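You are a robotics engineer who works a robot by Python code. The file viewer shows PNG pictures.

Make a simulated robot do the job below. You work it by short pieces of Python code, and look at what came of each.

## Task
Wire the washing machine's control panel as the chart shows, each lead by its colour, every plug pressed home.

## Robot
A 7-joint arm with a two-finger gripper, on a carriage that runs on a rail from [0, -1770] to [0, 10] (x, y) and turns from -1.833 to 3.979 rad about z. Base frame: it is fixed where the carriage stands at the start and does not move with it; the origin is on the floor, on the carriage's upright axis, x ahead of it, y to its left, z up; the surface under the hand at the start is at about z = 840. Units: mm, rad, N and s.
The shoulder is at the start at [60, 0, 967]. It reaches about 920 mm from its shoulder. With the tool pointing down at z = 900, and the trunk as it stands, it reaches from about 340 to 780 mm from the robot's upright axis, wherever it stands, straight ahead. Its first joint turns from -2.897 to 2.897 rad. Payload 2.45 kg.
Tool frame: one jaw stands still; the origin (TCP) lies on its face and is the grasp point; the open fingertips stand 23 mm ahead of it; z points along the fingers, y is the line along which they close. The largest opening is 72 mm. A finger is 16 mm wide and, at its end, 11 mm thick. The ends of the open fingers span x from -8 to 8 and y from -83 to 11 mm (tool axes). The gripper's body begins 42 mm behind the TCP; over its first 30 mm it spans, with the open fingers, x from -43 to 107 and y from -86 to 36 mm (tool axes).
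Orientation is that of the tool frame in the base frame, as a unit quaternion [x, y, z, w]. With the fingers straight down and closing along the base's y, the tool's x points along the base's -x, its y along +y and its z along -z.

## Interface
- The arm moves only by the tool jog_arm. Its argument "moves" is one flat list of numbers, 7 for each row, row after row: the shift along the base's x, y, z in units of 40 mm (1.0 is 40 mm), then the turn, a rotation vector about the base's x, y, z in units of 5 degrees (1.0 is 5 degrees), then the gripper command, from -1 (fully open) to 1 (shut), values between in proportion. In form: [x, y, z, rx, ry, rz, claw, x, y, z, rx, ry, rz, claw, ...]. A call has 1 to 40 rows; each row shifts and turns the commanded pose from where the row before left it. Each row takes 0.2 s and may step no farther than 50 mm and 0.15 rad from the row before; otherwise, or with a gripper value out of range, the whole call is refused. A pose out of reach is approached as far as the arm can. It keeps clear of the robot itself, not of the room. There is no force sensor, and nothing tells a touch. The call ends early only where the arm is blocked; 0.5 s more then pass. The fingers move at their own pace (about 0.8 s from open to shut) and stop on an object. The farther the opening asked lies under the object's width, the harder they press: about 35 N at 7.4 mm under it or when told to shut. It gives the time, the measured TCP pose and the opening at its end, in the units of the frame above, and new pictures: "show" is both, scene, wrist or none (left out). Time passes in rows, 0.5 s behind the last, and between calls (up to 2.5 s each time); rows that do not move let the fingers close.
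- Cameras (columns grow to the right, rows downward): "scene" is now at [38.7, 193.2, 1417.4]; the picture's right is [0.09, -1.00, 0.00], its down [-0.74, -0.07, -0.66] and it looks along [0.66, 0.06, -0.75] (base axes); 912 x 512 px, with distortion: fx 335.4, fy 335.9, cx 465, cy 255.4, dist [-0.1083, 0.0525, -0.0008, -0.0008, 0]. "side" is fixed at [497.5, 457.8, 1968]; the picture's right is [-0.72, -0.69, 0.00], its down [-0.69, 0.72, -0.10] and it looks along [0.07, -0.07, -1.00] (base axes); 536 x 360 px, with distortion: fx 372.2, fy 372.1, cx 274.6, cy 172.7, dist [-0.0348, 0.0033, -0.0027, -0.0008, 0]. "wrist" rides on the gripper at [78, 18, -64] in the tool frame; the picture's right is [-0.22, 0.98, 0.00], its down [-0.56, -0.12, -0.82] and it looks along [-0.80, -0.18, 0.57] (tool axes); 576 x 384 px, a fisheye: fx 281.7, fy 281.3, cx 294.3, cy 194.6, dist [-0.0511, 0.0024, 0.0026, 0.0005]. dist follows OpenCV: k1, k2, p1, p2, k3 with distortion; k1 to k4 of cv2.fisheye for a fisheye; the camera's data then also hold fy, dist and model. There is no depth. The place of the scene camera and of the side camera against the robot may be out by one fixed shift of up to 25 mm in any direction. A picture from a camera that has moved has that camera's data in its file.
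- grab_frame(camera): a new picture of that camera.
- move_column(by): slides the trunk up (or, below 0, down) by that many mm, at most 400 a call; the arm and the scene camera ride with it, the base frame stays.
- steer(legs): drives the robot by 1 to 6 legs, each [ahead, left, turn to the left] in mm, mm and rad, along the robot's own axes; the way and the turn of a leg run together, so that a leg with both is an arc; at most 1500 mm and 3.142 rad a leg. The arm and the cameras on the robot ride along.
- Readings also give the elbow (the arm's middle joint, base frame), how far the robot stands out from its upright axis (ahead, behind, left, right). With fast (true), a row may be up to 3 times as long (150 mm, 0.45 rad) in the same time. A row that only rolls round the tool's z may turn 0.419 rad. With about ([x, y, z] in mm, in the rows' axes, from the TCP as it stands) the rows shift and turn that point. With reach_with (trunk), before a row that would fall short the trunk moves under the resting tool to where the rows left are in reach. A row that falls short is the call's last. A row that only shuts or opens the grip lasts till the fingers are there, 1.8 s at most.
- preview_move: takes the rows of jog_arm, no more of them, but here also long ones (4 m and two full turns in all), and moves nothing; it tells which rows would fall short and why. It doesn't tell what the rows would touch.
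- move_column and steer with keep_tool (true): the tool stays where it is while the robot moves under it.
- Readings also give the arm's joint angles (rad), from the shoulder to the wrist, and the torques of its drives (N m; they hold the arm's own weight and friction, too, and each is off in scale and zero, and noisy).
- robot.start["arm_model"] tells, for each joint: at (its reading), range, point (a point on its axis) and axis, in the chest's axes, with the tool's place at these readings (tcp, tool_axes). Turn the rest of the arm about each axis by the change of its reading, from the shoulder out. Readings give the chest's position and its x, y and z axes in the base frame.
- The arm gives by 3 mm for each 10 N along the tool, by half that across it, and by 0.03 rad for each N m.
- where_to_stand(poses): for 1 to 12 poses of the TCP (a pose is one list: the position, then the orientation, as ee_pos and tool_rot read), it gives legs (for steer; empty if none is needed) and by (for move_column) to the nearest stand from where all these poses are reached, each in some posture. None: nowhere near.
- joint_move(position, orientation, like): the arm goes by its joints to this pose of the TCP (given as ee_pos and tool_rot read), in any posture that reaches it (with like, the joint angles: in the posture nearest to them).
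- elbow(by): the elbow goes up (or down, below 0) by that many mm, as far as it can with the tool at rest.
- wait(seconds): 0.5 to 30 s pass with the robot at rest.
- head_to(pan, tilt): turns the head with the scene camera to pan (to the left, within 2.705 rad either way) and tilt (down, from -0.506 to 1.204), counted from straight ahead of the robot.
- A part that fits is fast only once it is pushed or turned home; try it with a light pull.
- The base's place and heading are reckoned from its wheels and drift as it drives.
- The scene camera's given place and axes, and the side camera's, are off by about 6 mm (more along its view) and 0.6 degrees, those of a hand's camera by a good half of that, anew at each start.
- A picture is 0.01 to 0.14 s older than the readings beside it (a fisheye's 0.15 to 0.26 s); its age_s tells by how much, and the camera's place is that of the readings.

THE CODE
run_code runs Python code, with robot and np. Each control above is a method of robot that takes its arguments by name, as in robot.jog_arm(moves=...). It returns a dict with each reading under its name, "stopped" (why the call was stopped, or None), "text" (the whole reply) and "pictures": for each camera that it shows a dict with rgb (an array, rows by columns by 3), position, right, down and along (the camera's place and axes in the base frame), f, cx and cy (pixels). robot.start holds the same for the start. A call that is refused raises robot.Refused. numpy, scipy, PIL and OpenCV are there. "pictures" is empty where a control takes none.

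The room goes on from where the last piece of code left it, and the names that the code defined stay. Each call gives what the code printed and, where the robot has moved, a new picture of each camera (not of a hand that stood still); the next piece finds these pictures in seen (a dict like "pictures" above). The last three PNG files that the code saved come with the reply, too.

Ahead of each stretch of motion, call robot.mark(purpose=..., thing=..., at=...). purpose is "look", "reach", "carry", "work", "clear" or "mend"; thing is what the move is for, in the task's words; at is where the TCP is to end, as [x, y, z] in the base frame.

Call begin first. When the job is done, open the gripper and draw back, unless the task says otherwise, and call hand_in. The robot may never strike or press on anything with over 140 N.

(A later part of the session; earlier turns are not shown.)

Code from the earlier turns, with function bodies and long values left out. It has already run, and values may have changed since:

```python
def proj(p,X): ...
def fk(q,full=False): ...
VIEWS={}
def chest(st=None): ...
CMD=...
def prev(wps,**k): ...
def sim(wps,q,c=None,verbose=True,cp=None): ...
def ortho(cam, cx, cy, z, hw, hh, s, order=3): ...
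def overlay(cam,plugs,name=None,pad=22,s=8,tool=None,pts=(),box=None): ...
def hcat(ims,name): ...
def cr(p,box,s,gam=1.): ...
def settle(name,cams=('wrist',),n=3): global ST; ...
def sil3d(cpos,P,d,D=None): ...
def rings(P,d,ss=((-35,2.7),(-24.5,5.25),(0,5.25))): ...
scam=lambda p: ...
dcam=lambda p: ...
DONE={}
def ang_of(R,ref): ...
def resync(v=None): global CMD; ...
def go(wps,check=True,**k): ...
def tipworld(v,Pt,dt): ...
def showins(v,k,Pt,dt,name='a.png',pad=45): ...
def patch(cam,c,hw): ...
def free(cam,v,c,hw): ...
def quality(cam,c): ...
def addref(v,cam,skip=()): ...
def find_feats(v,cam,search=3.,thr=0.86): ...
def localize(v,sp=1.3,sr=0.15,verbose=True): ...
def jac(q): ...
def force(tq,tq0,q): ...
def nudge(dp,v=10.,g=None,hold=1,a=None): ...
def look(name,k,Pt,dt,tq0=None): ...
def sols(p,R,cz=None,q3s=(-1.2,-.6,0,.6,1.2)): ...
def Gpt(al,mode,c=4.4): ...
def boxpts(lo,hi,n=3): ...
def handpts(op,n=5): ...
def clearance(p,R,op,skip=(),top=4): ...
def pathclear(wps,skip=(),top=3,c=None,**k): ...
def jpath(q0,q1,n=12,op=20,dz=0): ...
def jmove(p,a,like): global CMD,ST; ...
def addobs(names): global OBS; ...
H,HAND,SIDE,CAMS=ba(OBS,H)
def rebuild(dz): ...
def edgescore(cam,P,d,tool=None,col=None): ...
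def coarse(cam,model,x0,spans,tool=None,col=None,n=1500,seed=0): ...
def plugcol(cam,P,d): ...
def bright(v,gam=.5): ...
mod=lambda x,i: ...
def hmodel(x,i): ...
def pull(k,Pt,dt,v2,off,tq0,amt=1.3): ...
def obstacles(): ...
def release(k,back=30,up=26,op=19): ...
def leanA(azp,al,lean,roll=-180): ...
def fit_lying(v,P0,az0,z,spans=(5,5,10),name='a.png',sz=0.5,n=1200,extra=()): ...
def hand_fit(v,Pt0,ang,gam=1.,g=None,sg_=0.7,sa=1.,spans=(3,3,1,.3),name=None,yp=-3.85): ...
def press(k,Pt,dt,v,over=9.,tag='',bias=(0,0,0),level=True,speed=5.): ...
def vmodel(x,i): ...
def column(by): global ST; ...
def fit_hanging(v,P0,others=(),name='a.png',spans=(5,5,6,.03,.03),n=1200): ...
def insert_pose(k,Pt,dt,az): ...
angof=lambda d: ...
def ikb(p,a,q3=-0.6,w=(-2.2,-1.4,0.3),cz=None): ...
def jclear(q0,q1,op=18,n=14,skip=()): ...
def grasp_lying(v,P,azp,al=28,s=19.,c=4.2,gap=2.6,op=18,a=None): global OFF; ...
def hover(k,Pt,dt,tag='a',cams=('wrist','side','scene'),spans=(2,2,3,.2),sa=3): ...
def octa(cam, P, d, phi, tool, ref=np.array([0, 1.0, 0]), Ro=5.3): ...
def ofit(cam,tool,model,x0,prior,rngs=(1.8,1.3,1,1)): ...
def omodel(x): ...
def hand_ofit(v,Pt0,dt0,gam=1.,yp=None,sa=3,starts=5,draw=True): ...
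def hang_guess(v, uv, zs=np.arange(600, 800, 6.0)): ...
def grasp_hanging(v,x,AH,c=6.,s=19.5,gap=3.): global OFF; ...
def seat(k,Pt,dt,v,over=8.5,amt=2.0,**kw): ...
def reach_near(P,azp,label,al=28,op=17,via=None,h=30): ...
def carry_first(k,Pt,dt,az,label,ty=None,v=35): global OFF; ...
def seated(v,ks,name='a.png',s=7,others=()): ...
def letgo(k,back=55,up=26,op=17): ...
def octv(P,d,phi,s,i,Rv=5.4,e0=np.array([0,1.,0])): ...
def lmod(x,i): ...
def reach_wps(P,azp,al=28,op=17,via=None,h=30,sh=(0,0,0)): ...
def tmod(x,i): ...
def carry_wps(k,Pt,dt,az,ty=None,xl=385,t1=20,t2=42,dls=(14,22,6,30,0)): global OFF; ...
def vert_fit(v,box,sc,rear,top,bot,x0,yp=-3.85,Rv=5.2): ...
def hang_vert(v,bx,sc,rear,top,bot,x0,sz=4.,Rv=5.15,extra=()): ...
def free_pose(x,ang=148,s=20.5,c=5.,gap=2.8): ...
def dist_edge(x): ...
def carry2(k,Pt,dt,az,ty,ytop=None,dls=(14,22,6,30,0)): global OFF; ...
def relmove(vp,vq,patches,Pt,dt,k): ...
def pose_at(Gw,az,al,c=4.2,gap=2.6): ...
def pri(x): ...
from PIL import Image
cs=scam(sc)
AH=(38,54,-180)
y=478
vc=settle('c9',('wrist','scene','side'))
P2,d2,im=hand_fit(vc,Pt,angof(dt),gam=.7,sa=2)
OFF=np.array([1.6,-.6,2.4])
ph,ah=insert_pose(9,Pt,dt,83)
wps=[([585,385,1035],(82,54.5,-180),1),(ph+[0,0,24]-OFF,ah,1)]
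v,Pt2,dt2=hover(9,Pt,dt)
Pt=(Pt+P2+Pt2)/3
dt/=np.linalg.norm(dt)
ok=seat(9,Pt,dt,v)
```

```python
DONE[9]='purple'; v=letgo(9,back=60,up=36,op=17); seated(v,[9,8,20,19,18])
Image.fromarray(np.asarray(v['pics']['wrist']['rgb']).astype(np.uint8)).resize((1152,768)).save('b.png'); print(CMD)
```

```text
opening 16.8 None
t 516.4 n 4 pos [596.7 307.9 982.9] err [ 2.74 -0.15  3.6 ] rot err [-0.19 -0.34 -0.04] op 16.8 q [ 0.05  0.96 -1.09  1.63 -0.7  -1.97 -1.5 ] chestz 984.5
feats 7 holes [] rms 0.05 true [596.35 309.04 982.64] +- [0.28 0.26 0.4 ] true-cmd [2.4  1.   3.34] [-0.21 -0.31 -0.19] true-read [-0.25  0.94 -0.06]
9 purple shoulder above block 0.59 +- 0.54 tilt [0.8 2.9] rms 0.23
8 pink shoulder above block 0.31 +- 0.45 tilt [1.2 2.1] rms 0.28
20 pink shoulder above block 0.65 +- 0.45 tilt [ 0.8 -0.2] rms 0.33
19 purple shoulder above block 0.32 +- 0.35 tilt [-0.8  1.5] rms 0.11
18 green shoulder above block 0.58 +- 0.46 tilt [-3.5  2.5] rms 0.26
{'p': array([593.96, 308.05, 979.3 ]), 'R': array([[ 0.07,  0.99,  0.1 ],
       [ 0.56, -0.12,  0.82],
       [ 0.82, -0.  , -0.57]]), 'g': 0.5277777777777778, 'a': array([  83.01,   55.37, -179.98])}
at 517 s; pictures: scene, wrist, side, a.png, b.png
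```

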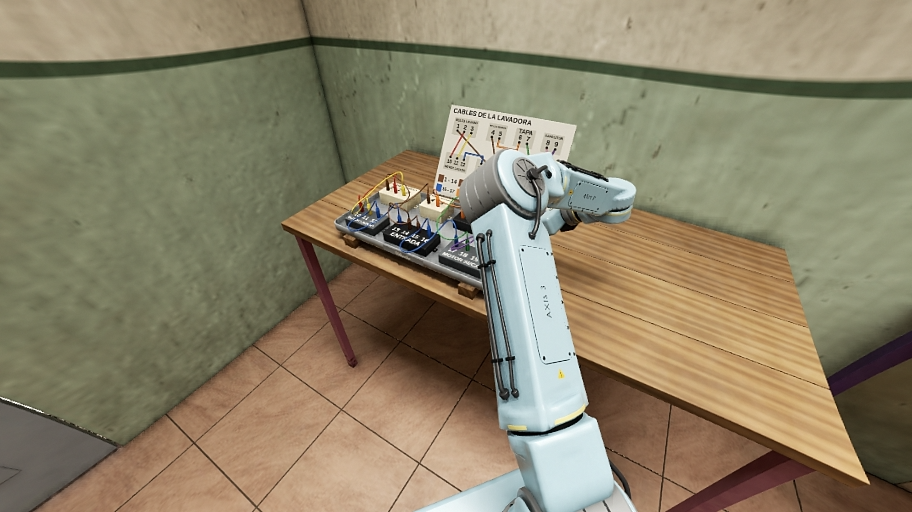

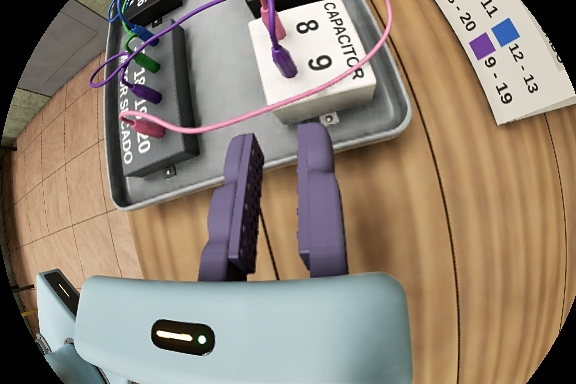

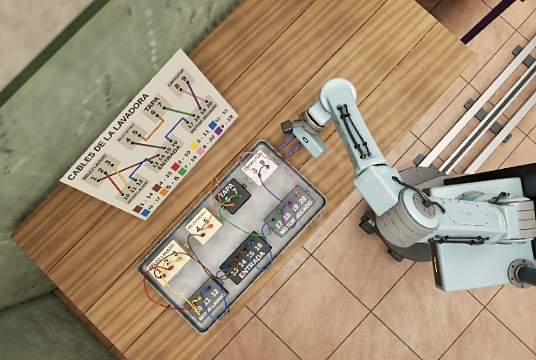

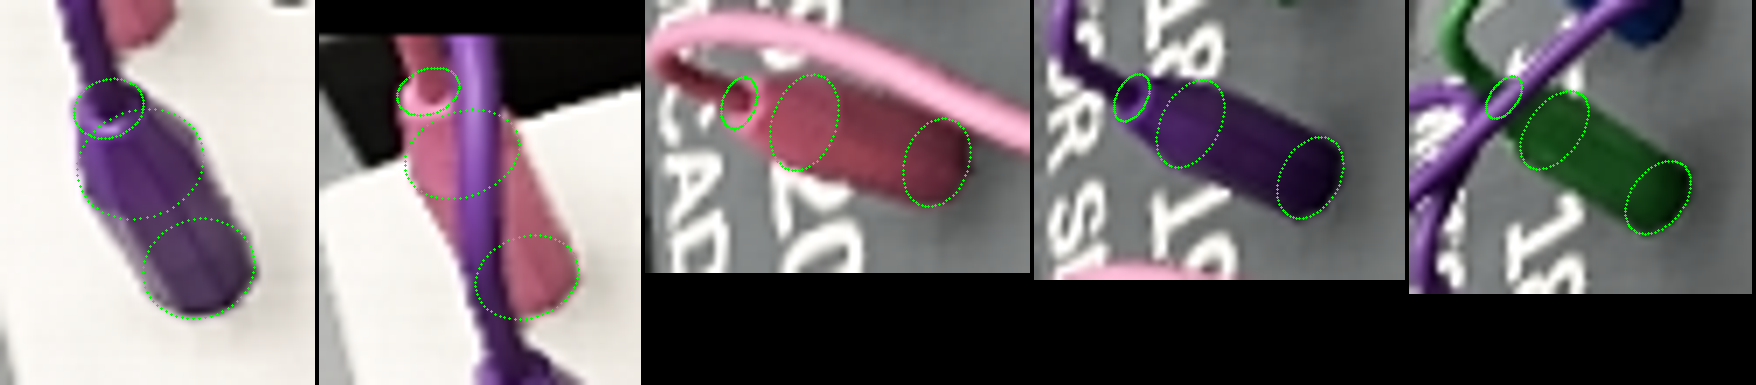

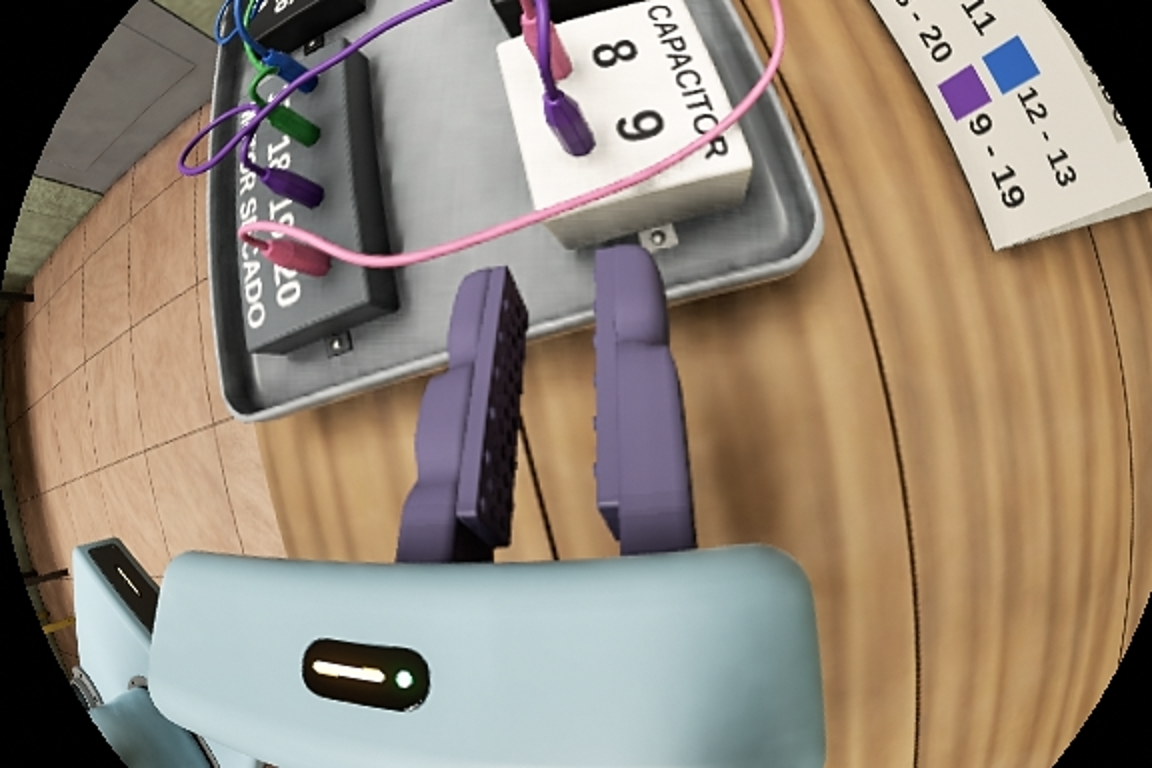

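```python
names=[k for k,w in VIEWS.items() if 'cam' in w and 'loc' in w]
print(list(VIEWS.keys()))
for k in range(1,21):
    out=[]
    for nm in names[-110:]:
        w=VIEWS[nm]; c=w['cam']; X=H[k]+np.array([[0,0,0],[0,0,35.]]); d=X[0]-c['position']; 
        if d@c['along']<20: continue
        uv=proj(c,X)
        if (uv[:,0]<8).any() or (uv[:,0]>568).any() or (uv[:,1]<4).any() or (uv[:,1]>272).any(): continue
        if ((uv[:,0]>195)&(uv[:,0]<350)&(uv[:,1]>120)).any(): continue
        L=np.linalg.norm(uv[0]-uv[1])
        if L>20: out.append('%s(%d,%d)'%(nm,L,len(w.get('obs',[]))))
    print(k,' '.join(out[-6:]))
```

```text
['v0', 'v1', 'v2', 'v3', 'v4', 'v5', 'v5b', 'g1a', 'g1b', 'g1c', 'c1a', 'c1b', 'c1c', 'c1d', 'i1a', 'i1b', 'i1c', 'i1d', 'i1e', 'i1f', 'i1g', 'i1h', 'r1', 'm1', 'm2', 'g2a', 'g2b', 'g2c', 'i14a', 'i14_p', 'i14_p2', 'i14_q', 'g3a', 'g3b', 'i10a', 'i10_p', 'i10_q', 'h1a', 'h1b', 'h1c', 'i2a', 'i2_p', 'i2_q', 'g4a', 'g4b', 'i11a', 'i11_p', 'i11_q', 'r11', 'h2a', 'h2b', 'h2c', 'h2d', 'i3a', 'i3_p', 'i3_q', 'r3', 'g5a', 'g5b', 'i12a', 'i12_p', 'i12_q', 'r12', 'h13a', 'h13b', 'g13', 'c13', 'i13a', 'i13_p', 'i13_q', 'r13', 'b14', 'g14', 'r14', 'n15a', 'n15b', 'n15c', 'g15', 'c15', 'i15a', 'i15_p', 'i15_q', 'r15', 'h4a', 'h4b', 'g4', 'c4', 'i4a', 'i4_p', 'i4_q', 'r4', 'n5', 'g5', 'i5a', 'i5_p', 'i5_q', 'r5', 'h6a', 'h6b', 'g6', 'c6', 'i6a', 'i6_p', 'i6_q', 'r6', 'n16', 'g16', 'i16a', 'i16_p', 'i16_q', 'r16', 'h17a', 'h17b', 'g17', 'i17a', 'i17_p', 'i17_q', 'r17', 'n18', 'g18', 'i18a', 'i18_p', 'i18_q', 'r18', 'h7a', 'h7b', 'g7', 'c7', 'i7a', 'i7_p', 'i7_q', 'r7', 'n19', 'g19', 'i19a', 'i19_p', 'i19_q', 'r19', 'n20', 'g20', 'i20a', 'i20_p', 'i20_q', 'i20_p2', 'i20_q2', 'r20', 'n8', 'g8', 'c8', 'c8b', 'i8a', 'i8_p', 'i8_q', 'r8', 'h9a', 'h9b', 'g9', 'c9',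 'i9a', 'i9_p', 'i9_q', 'r9']
1 i3a(36,17) i3_p(44,9) i3_q(44,9) r3(32,32) b14(33,11) g14(34,3)
2 i10_q(49,6) i3_p(44,9) i3_q(43,9) r3(31,32) b14(37,11) g14(38,3)
3 i11a(39,4) i11_p(49,4) i11_q(48,4) r3(29,32) b14(42,11) g14(43,3)
4 i5_q(44,13) r5(33,24) i6a(37,23) i6_p(41,19) i6_q(42,18) c8b(26,15)
5 r4(21,20) r5(31,24) i6a(38,23) i6_p(46,19) i6_q(46,18) c8b(27,15)
6 i16a(36,26) i7a(26,10) i7_p(36,7) i7_q(35,8) r7(29,19) i8a(34,10)
7 i16_q(42,20) r7(25,19) i8a(35,10) i8_p(42,13) i8_q(42,12) r8(32,12)
8 i17a(37,19) r8(36,12) i9a(26,5) i9_p(37,8) i9_q(36,8) r9(30,7)
9 r6(30,24) i17a(36,19) i17_p(43,12) i17_q(43,13) i18a(39,17) r9(28,7)
10 i16_q(27,20) i17a(20,19) i17_p(21,12) i17_q(21,13) i18_p(20,13) i18_q(20,13)
11 r17(20,17) i18a(21,17) i18_p(21,13) i18_q(21,13) i19_p(20,11) i19_q(20,11)
12 i19_q(21,11) i20_p(20,6) i20_q(20,5) i20_p2(20,6) i20_q2(20,5) c8b(20,15)
13 i20_p(24,6) i20_q(24,5) i20_p2(24,6) i20_q2(24,5) r20(21,8) c8b(23,15)
14 i20_q(26,5) i20_p2(26,6) i20_q2(26,5) r20(23,8) c8b(24,15) i8a(25,10)
15 r20(24,8) c8b(24,15) i8a(26,10) i8_p(28,13) i8_q(28,12) r8(23,12)
16 i20_q2(32,5) r20(26,8) i8a(28,10) i8_p(30,13) i8_q(30,12) r8(25,12)
17 i8_q(37,12) r8(30,12) i9a(29,5) i9_p(33,8) i9_q(33,8) r9(26,7)
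18 i8_q(39,12) r8(31,12) i9a(30,5) i9_p(35,8) i9_q(35,8) r9(27,7)
19 i8_q(40,12) r8(32,12) i9a(30,5) i9_p(36,8) i9_q(36,8) r9(28,7)
20 i8_q(41,12) r8(32,12) i9a(30,5) i9_p(36,8) i9_q(36,8) r9(28,7)
at 517 s; pictures: none, as the robot has not moved
```

```python
V_=VIEWS
seated(V_['b14'],[1,2,3],name='a.png',others=(V_['g14'],))
seated(V_['i6_q'],[4,5],name='b.png',others=(V_['i6a'],V_['c8b']))
seated(V_['i8a'],[7,17,16,15],name='c.png',others=(V_['i8_q'],V_['r8']))
```

```text
1 brown shoulder above block 0.04 +- 0.59 tilt [3.2 8.6] rms 0.58
2 red shoulder above block -1.25 +- 0.28 tilt [-8.8  5.2] rms 0.57
3 yellow shoulder above block 1.14 +- 0.28 tilt [ 4.6 15.3] rms 0.45
4 brown shoulder above block 0.04 +- 0.38 tilt [2.6 3.1] rms 0.35
5 orange shoulder above block -0.14 +- 0.27 tilt [-0.7  0.1] rms 0.23
7 green shoulder above block 1.72 +- 0.64 tilt [1.  3.6] rms 0.35
17 blue shoulder above block 0.45 +- 0.22 tilt [-1.7  1.8] rms 0.23
16 blue shoulder above block 2.28 +- 0.25 tilt [-5.6  8. ] rms 0.30
15 brown shoulder above block -0.42 +- 0.53 tilt [ 4.5 -4.5] rms 0.29
at 517 s; pictures: a.png, b.png, c.png
```

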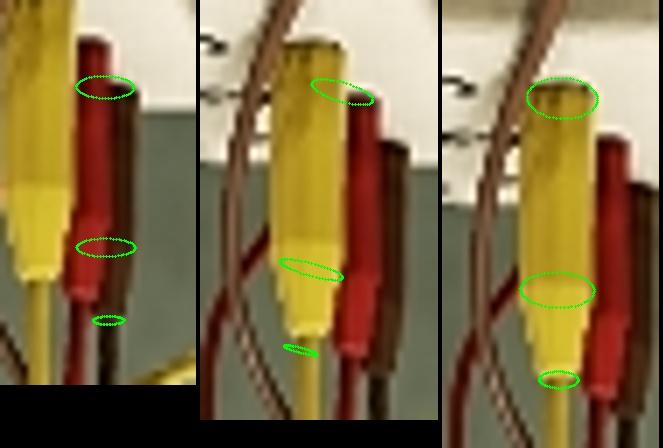

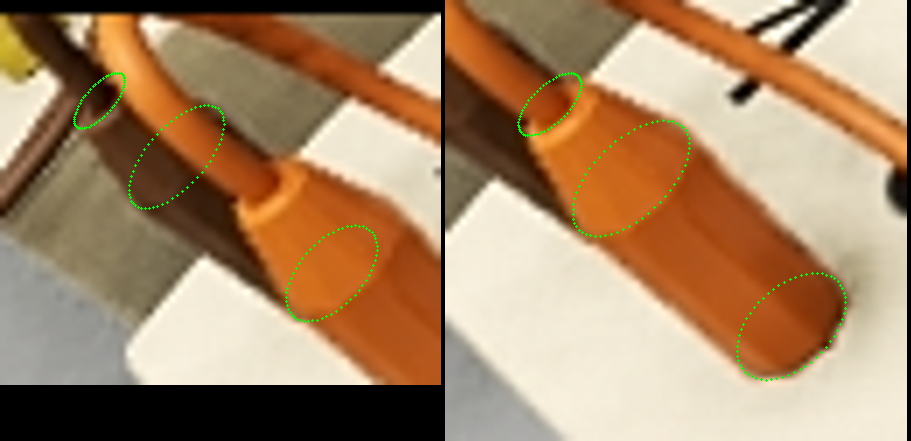

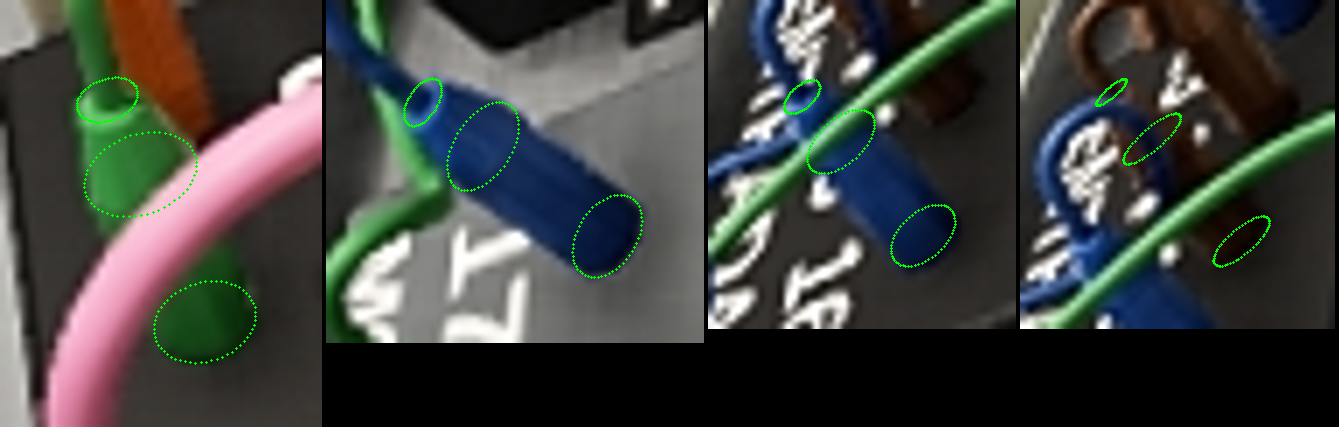

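```python
def flush(nm,ks,s=8,pad=8,gam=.7):
    w=VIEWS[nm]; ims=[]
    for k in ks:
        P=H[k].astype(float); d=np.array([0,0,-1.])
        c=dict(w['cam']); c['rgb']=(255*(np.asarray(c['rgb'])/255.)**gam)
        ims.append(overlay(c,[],pts=rings(P,d,((-34.3,2.9),(-24.5,5.2),(0,5.2))),pad=pad,s=s))
    return ims
hcat(flush('b14',[1,2,3])+flush('g14',[1])+flush('r3',[1,2,3]),'a.png')
hcat(flush('r14',[1,2,3],s=12,pad=6) if True else [],'b.png')
for nm in list(VIEWS)[list(VIEWS).index('b14'):]:
    w=VIEWS[nm]
    if 'cam' not in w: continue
    c=w['cam']; X=H[1]+np.array([[0,0,0],[0,0,35.]]); d=X[0]-c['position']
    if d@c['along']<0: continue
    uv=proj(c,X)
    if (uv[:,0]>0).all() and (uv[:,0]<576).all() and (uv[:,1]>0).all() and (uv[:,1]<280).all(): print(nm,uv.ravel().round(),np.linalg.norm(uv[0]-uv[1]).round(),len(w.get('obs',[])))
```

```text
Traceback (most recent call last):
  File "code222", line 8, in <module>
    hcat(flush('b14',[1,2,3])+flush('g14',[1])+flush('r3',[1,2,3]),'a.png')
         ~~~~~^^^^^^^^^^^^^^^
  File "code222", line 6, in flush
    ims.append(overlay(c,[],pts=rings(P,d,((-34.3,2.9),(-24.5,5.2),(0,5.2))),pad=pad,s=s))
               ~~~~~~~^^^^^^^^^^^^^^^^^^^^^^^^^^^^^^^^^^^^^^^^^^^^^^^^^^^^^^^^^^^^^^^^^^^
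  File "code17", line 76, in overlay
    im=Image.fromarray(cam['rgb']).crop(box); im=np.array(im.resize((int(im.width*s),int(im.height*s)),Image.BICUBIC))
       ~~~~~~~~~~~~~~~^^^^^^^^^^^^
TypeError: Cannot handle this data type: (1, 1, 3), <f8
at 517 s; pictures: none, as the robot has not moved
```

```python
def flush(nm,ks,s=8,pad=8,gam=.7):
    w=VIEWS[nm]; ims=[]
    for k in ks:
        P=H[k].astype(float); d=np.array([0,0,-1.])
        c=dict(w['cam']); c['rgb']=(255*(np.asarray(c['rgb'])/255.)**gam).astype(np.uint8)
        ims.append(overlay(c,[],pts=rings(P,d,((-34.3,2.9),(-24.5,5.2),(0,5.2))),pad=pad,s=s))
    return ims
hcat(flush('b14',[1,2,3])+flush('g14',[1])+flush('r3',[1,2,3]),'a.png')
for nm in list(VIEWS)[list(VIEWS).index('b14'):]:
    w=VIEWS[nm]
    if 'cam' not in w: continue
    c=w['cam']; X=H[1]+np.array([[0,0,0],[0,0,35.]]); d=X[0]-c['position']
    if d@c['along']<0: continue
    uv=proj(c,X)
    if (uv[:,0]>0).all() and (uv[:,0]<576).all() and (uv[:,1]>0).all() and (uv[:,1]<280).all(): print(nm,uv.ravel().round(),np.linalg.norm(uv[0]-uv[1]).round(),len(w.get('obs',[])))
```

```text
b14 [ 51. 191.  51. 225.] 34.0 11
g14 [ 45. 217.  47. 252.] 34.0 3
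at 517 s; pictures: a.png
```

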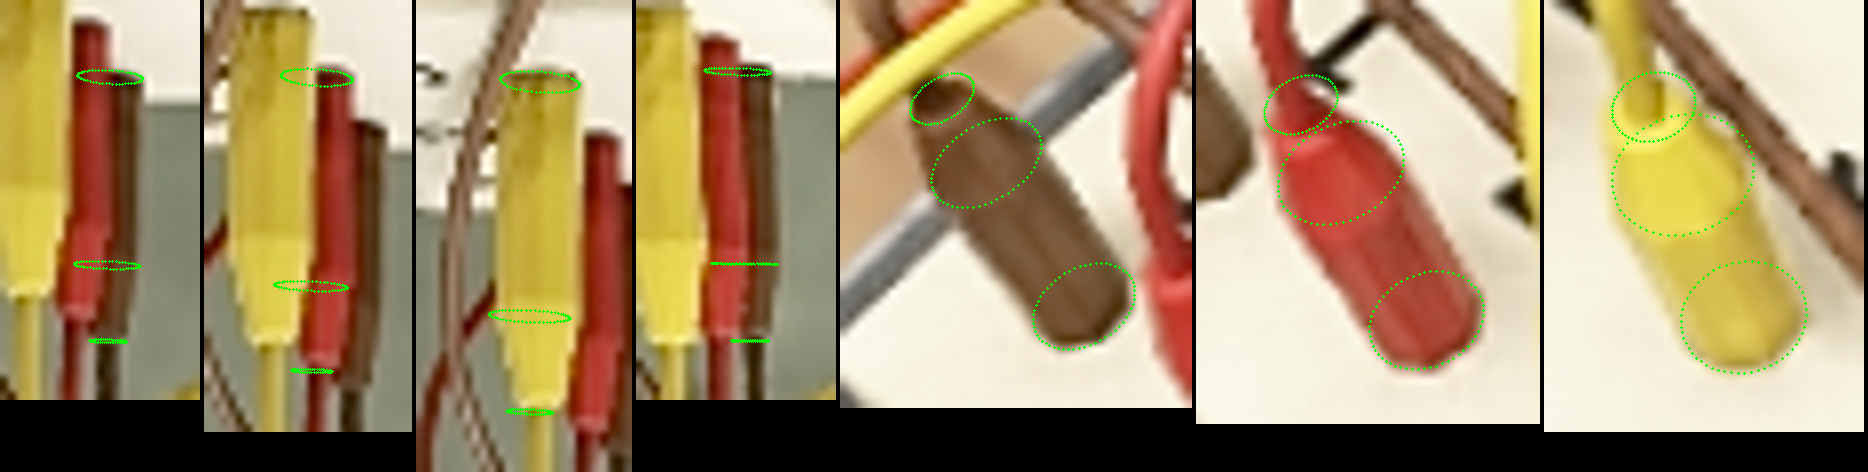

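```python
hcat(flush('c8b',[4,5,6,7],s=9,pad=6)+flush('r8',[7],s=8,pad=6)+flush('r7',[6],s=8,pad=6),'a.png')
hcat(flush('c8b',[10,11,12,13,14,15,16],s=9,pad=5),'b.png')
hcat(flush('i16_q',[10,11,12,13,14,15],s=7,pad=5)+flush('i17_q',[16],s=7,pad=5),'c.png')
```

```text
at 517 s; pictures: a.png, b.png
```

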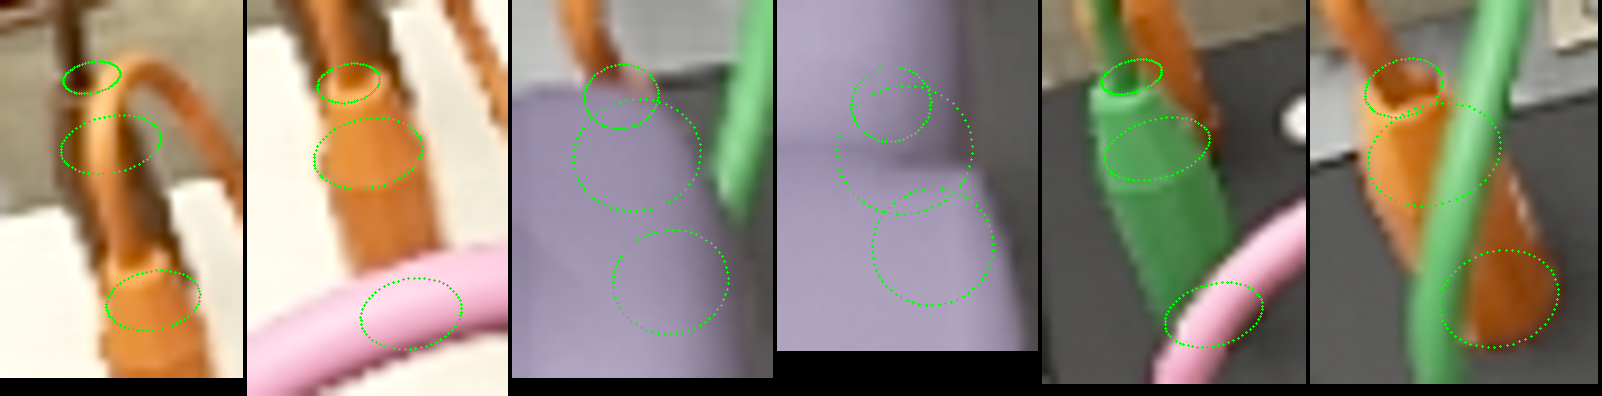

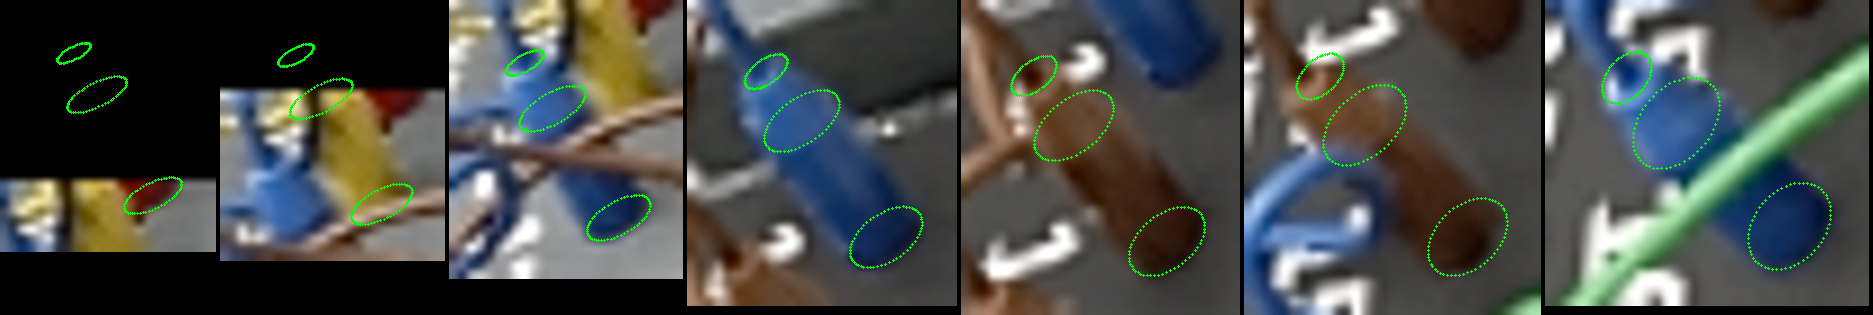

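```python
wps=[([585,270,1020],(80,55,-180),0.2),([520,120,1075],(58,52,-180),-1)]
print(prev(wps)); print(pathclear(wps)); q=sim(wps,v['q'])
cc,C=chest(); p_,R_,pts_,ax_=fk(q,True); W=cc+pts_@C.T; print(W.round()); print(proj(cs,W).round())
```

```text
(7, 'every row is in reach')
[(63.9, 'fix', 'plug9'), (64.2, 'mov', 'plug9'), (69.4, 'mov', 'blk8')]
[585, 270, 1020] (80, 55, -180) [ 0.06  0.87 -1.13  1.7  -0.77 -1.98 -1.48] err 0.0 step 0.05
[520, 120, 1075] (58, 52, -180) [ 0.01  0.68 -1.44  2.03 -0.94 -1.91 -1.51] err 0.0 step 0.10
[[  39.   53.  816.]
 [  39.   53.  984.]
 [  89.  112. 1079.]
 [ 237.  226. 1296.]
 [ 322.  158. 1278.]
 [ 444.   -1. 1187.]
 [ 473.   45. 1144.]]
[[551. 555.]
 [579. 531.]
 [560. 428.]
 [537. 151.]
 [615. 154.]
 [724. 211.]
 [678. 217.]]
at 517 s; pictures: scene, wrist, side
```

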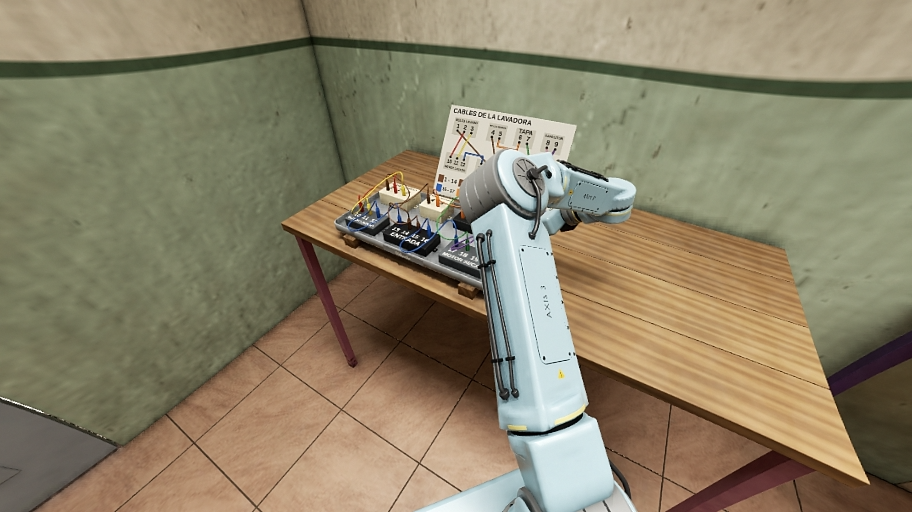

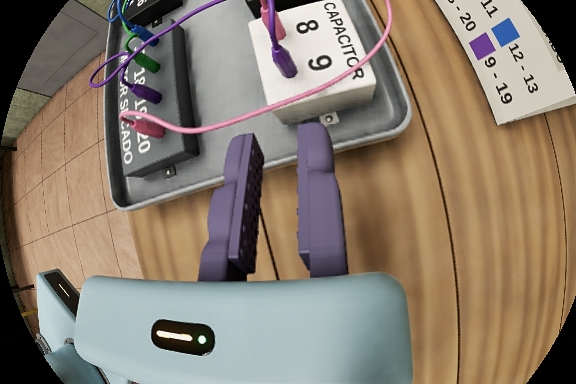

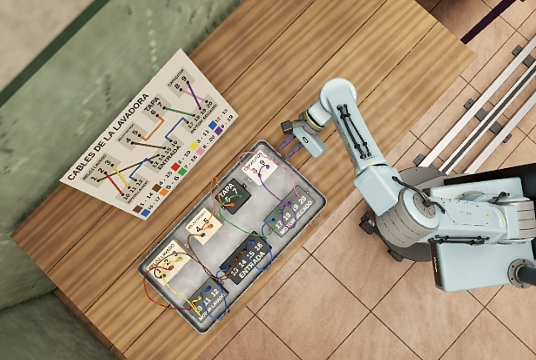

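```python
from scipy.ndimage import map_coordinates
def prof(nm,k,off,zs=np.arange(-5,42,.25)):
    w=VIEWS[nm]; c=w['cam']; vd=H[k]-c['position']; s=np.cross(vd,[0,0,1.]); s/=np.linalg.norm(s)
    out=[]
    for o in off:
        X=H[k]+s*o+np.outer(zs,[0,0,1.]); uv=proj(c,X)
        out.append(np.stack([map_coordinates(np.asarray(c['rgb'])[...,i].astype(float),[uv[:,1],uv[:,0]],order=3) for i in range(3)],-1))
    return np.array(out)
ims=[]
for nm in('b14','g14'):
    for k in(1,2,3):
        A=prof(nm,k,np.arange(-8,8.01,.25)).transpose(1,0,2)[::-1]; A=(255*(np.clip(A,0,255)/255)**.6).astype(np.uint8)
        A=np.array(Image.fromarray(A).resize((A.shape[1]*4,A.shape[0]*4),Image.BICUBIC))
        for z in(0,24.5,34.3): r=int((41.75-z)*16+2); A[r,::6]=(0,255,0)
        ims.append(A)
hcat(ims,'a.png')
print([ (k,round(float(w.get('t',0)))) for k,w in VIEWS.items() if 'scene' in w.get('pics',{})])
```

```text
[('v0', 0), ('v1', 0), ('v2', 0), ('v3', 0), ('v4', 0), ('v5', 0), ('c1a', 0), ('c1b', 0), ('i1a', 0), ('i14a', 0), ('i10a', 0), ('h1a', 0), ('h1b', 0), ('i11a', 0), ('r11', 0), ('h2a', 0), ('i3a', 0), ('i12a', 0), ('h13a', 0), ('c13', 0), ('i13a', 0), ('n15c', 0), ('c15', 0), ('i15a', 0), ('c4', 0), ('i4a', 0), ('i5a', 0), ('h6a', 0), ('c6', 0), ('i6a', 0), ('i16a', 0), ('i17a', 0), ('i18a', 0), ('c7', 0), ('i7a', 0), ('i19a', 0), ('i20a', 0), ('n8', 0), ('g8', 0), ('c8', 0), ('c8b', 0), ('i8a', 0), ('h9a', 0), ('c9', 0), ('i9a', 0)]
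at 517 s; pictures: a.png
```

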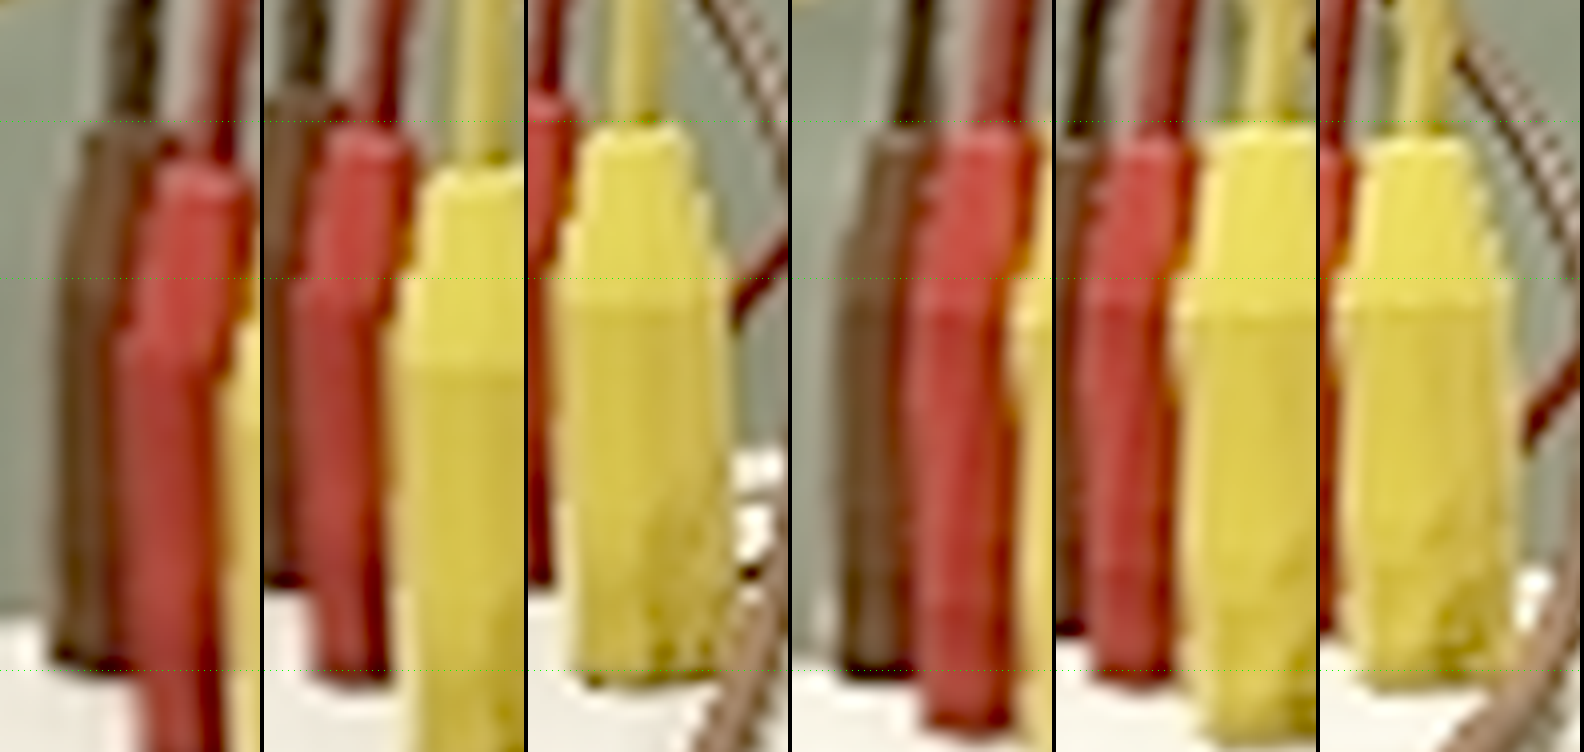

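```python
wps=[([588,275,1005],(82,55,-180),0.1),([575,195,1035],(78,55,-180),-1)]
print(pathclear(wps))
robot.mark(purpose="clear",thing="the wired control panel",at=[577.,195.,1037.])
go(wps,hold=2); vf=settle('final',('wrist','scene','side'),n=6)
hcat([cr(vf['pics']['scene'],(325,160,545,300),5)],'a.png')
hcat([ortho(dcam(vf['pics']['side']),540,600,915,200,320,2.2)],'b.png')
```

```text
[(65.9, 'fix', 'plug9'), (67.2, 'mov', 'plug9'), (70.7, 'mov', 'blk8')]
t 518.1 n 6 pos [ 577.3  194.3 1037.1] err [ 2.3 -0.7  2.1] rot err [-0.02 -0.06 -0.02] op 72.2 q [ 0.16  0.83 -1.17  1.75 -0.78 -2.1  -1.49] chestz 985.5
at 519 s; pictures: scene, wrist, side, a.png, b.png
```

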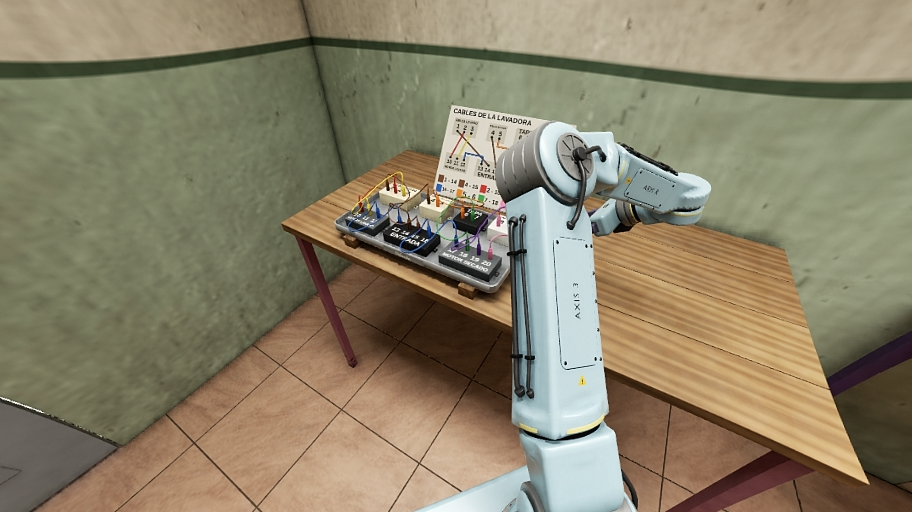

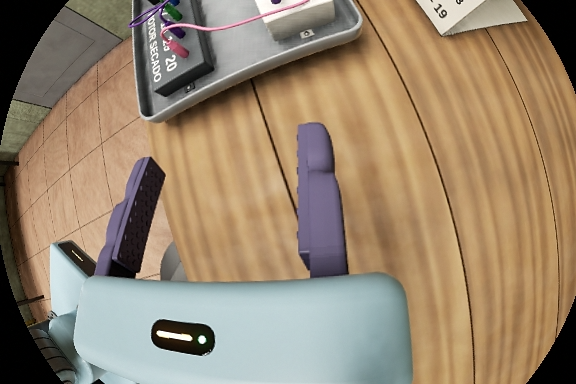

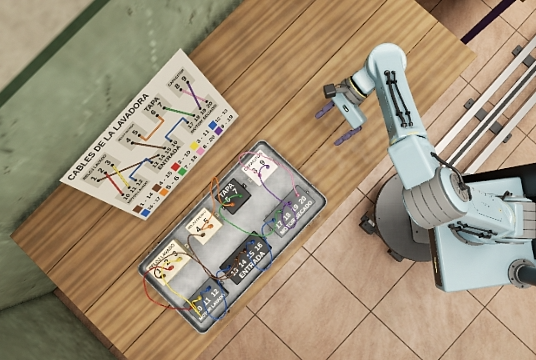

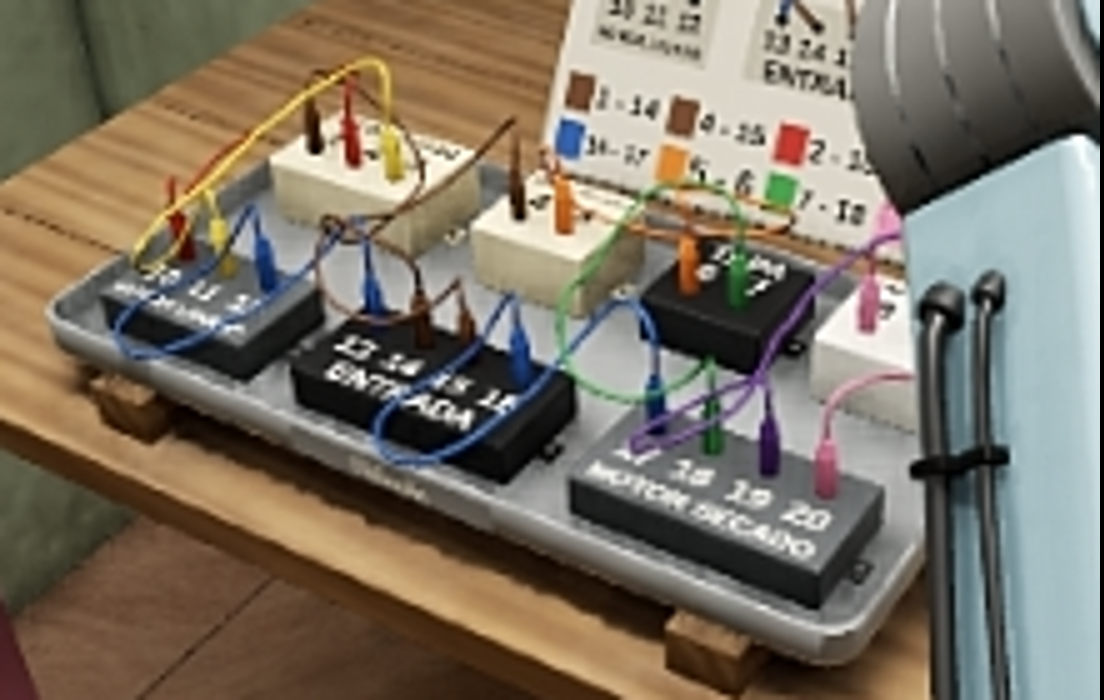

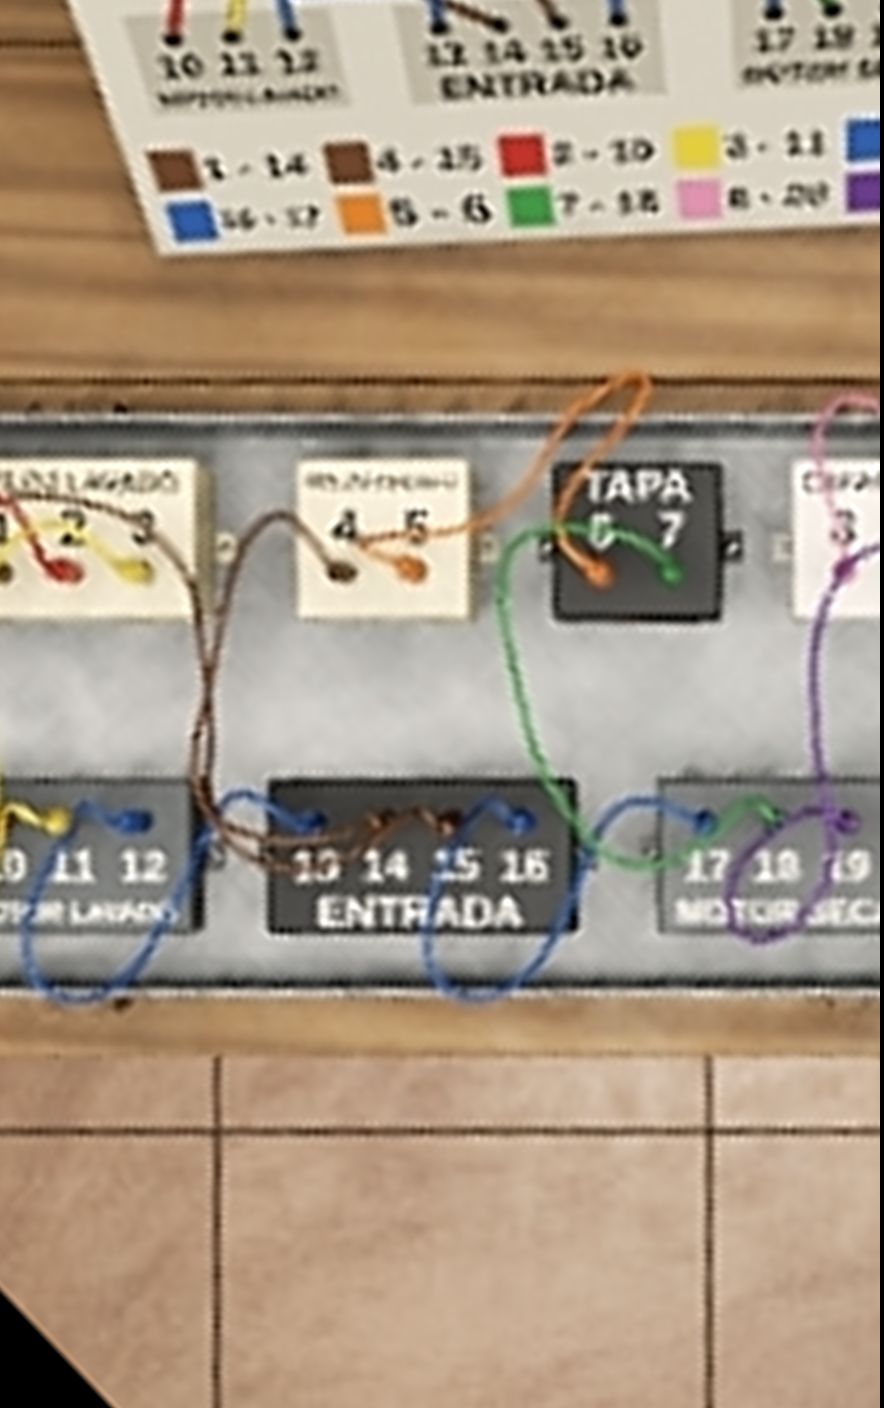

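```python
s0=robot.start['pictures']['side']; s1=vf['pics']['side']
hcat([cr(s0,(50,40,340,345),2.6),cr(s1,(50,40,340,345),2.6)],'a.png')
bx=(345,168,445,240)
hcat([cr(VIEWS[n]['pics']['scene'],bx,6) for n in('i12a','h6a','final')],'b.png')
```

```text
at 519 s; pictures: a.png, b.png
```

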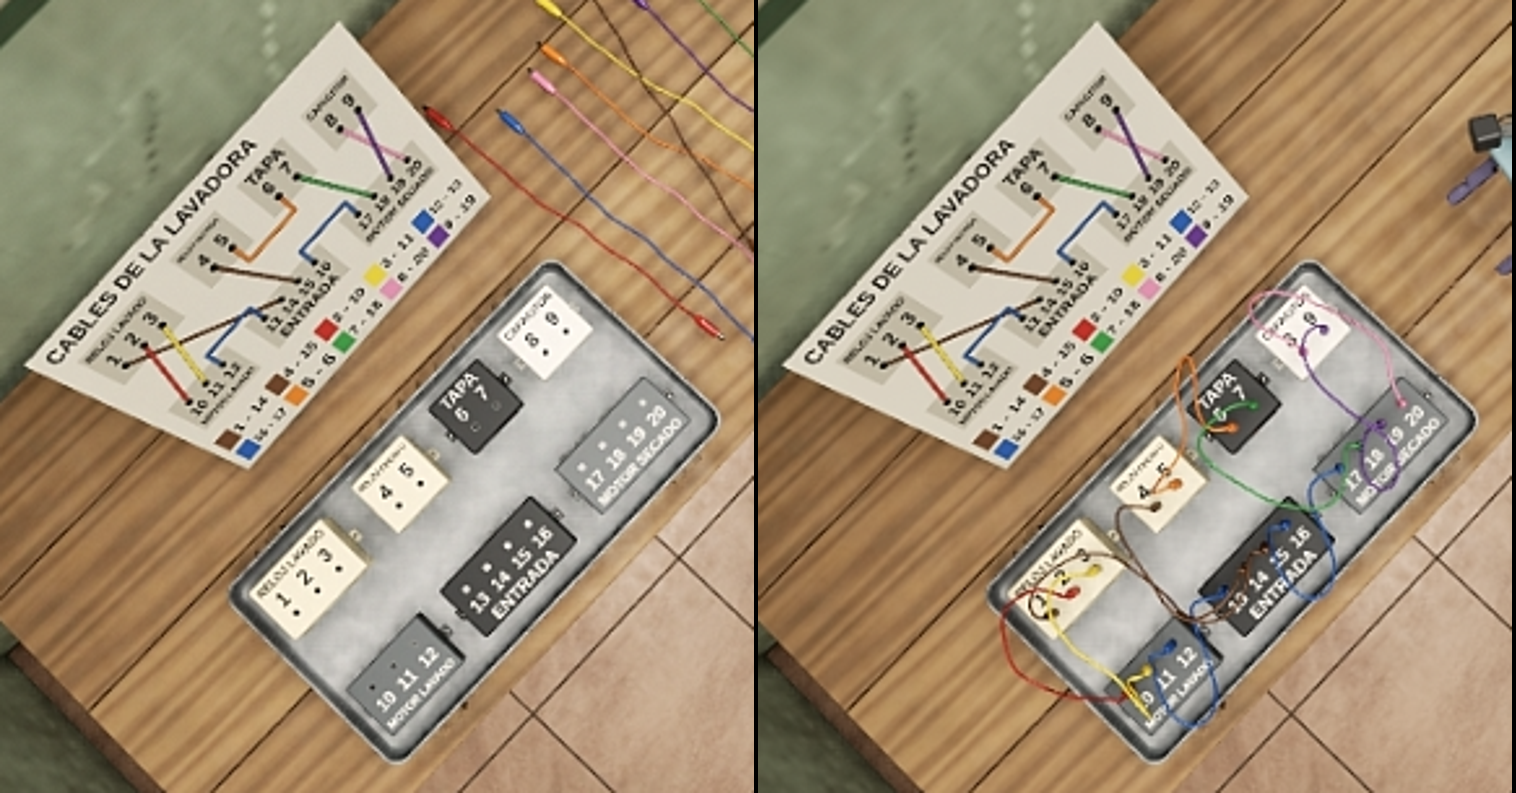

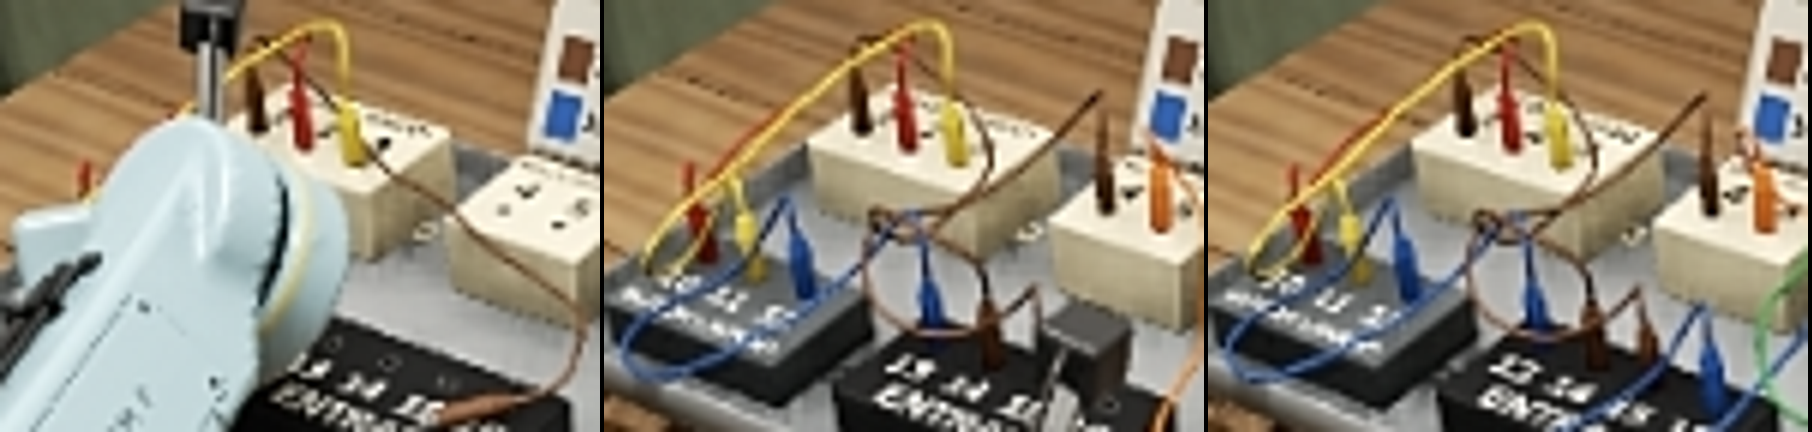

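Request:
hand_in()

```text
Handed in.
```

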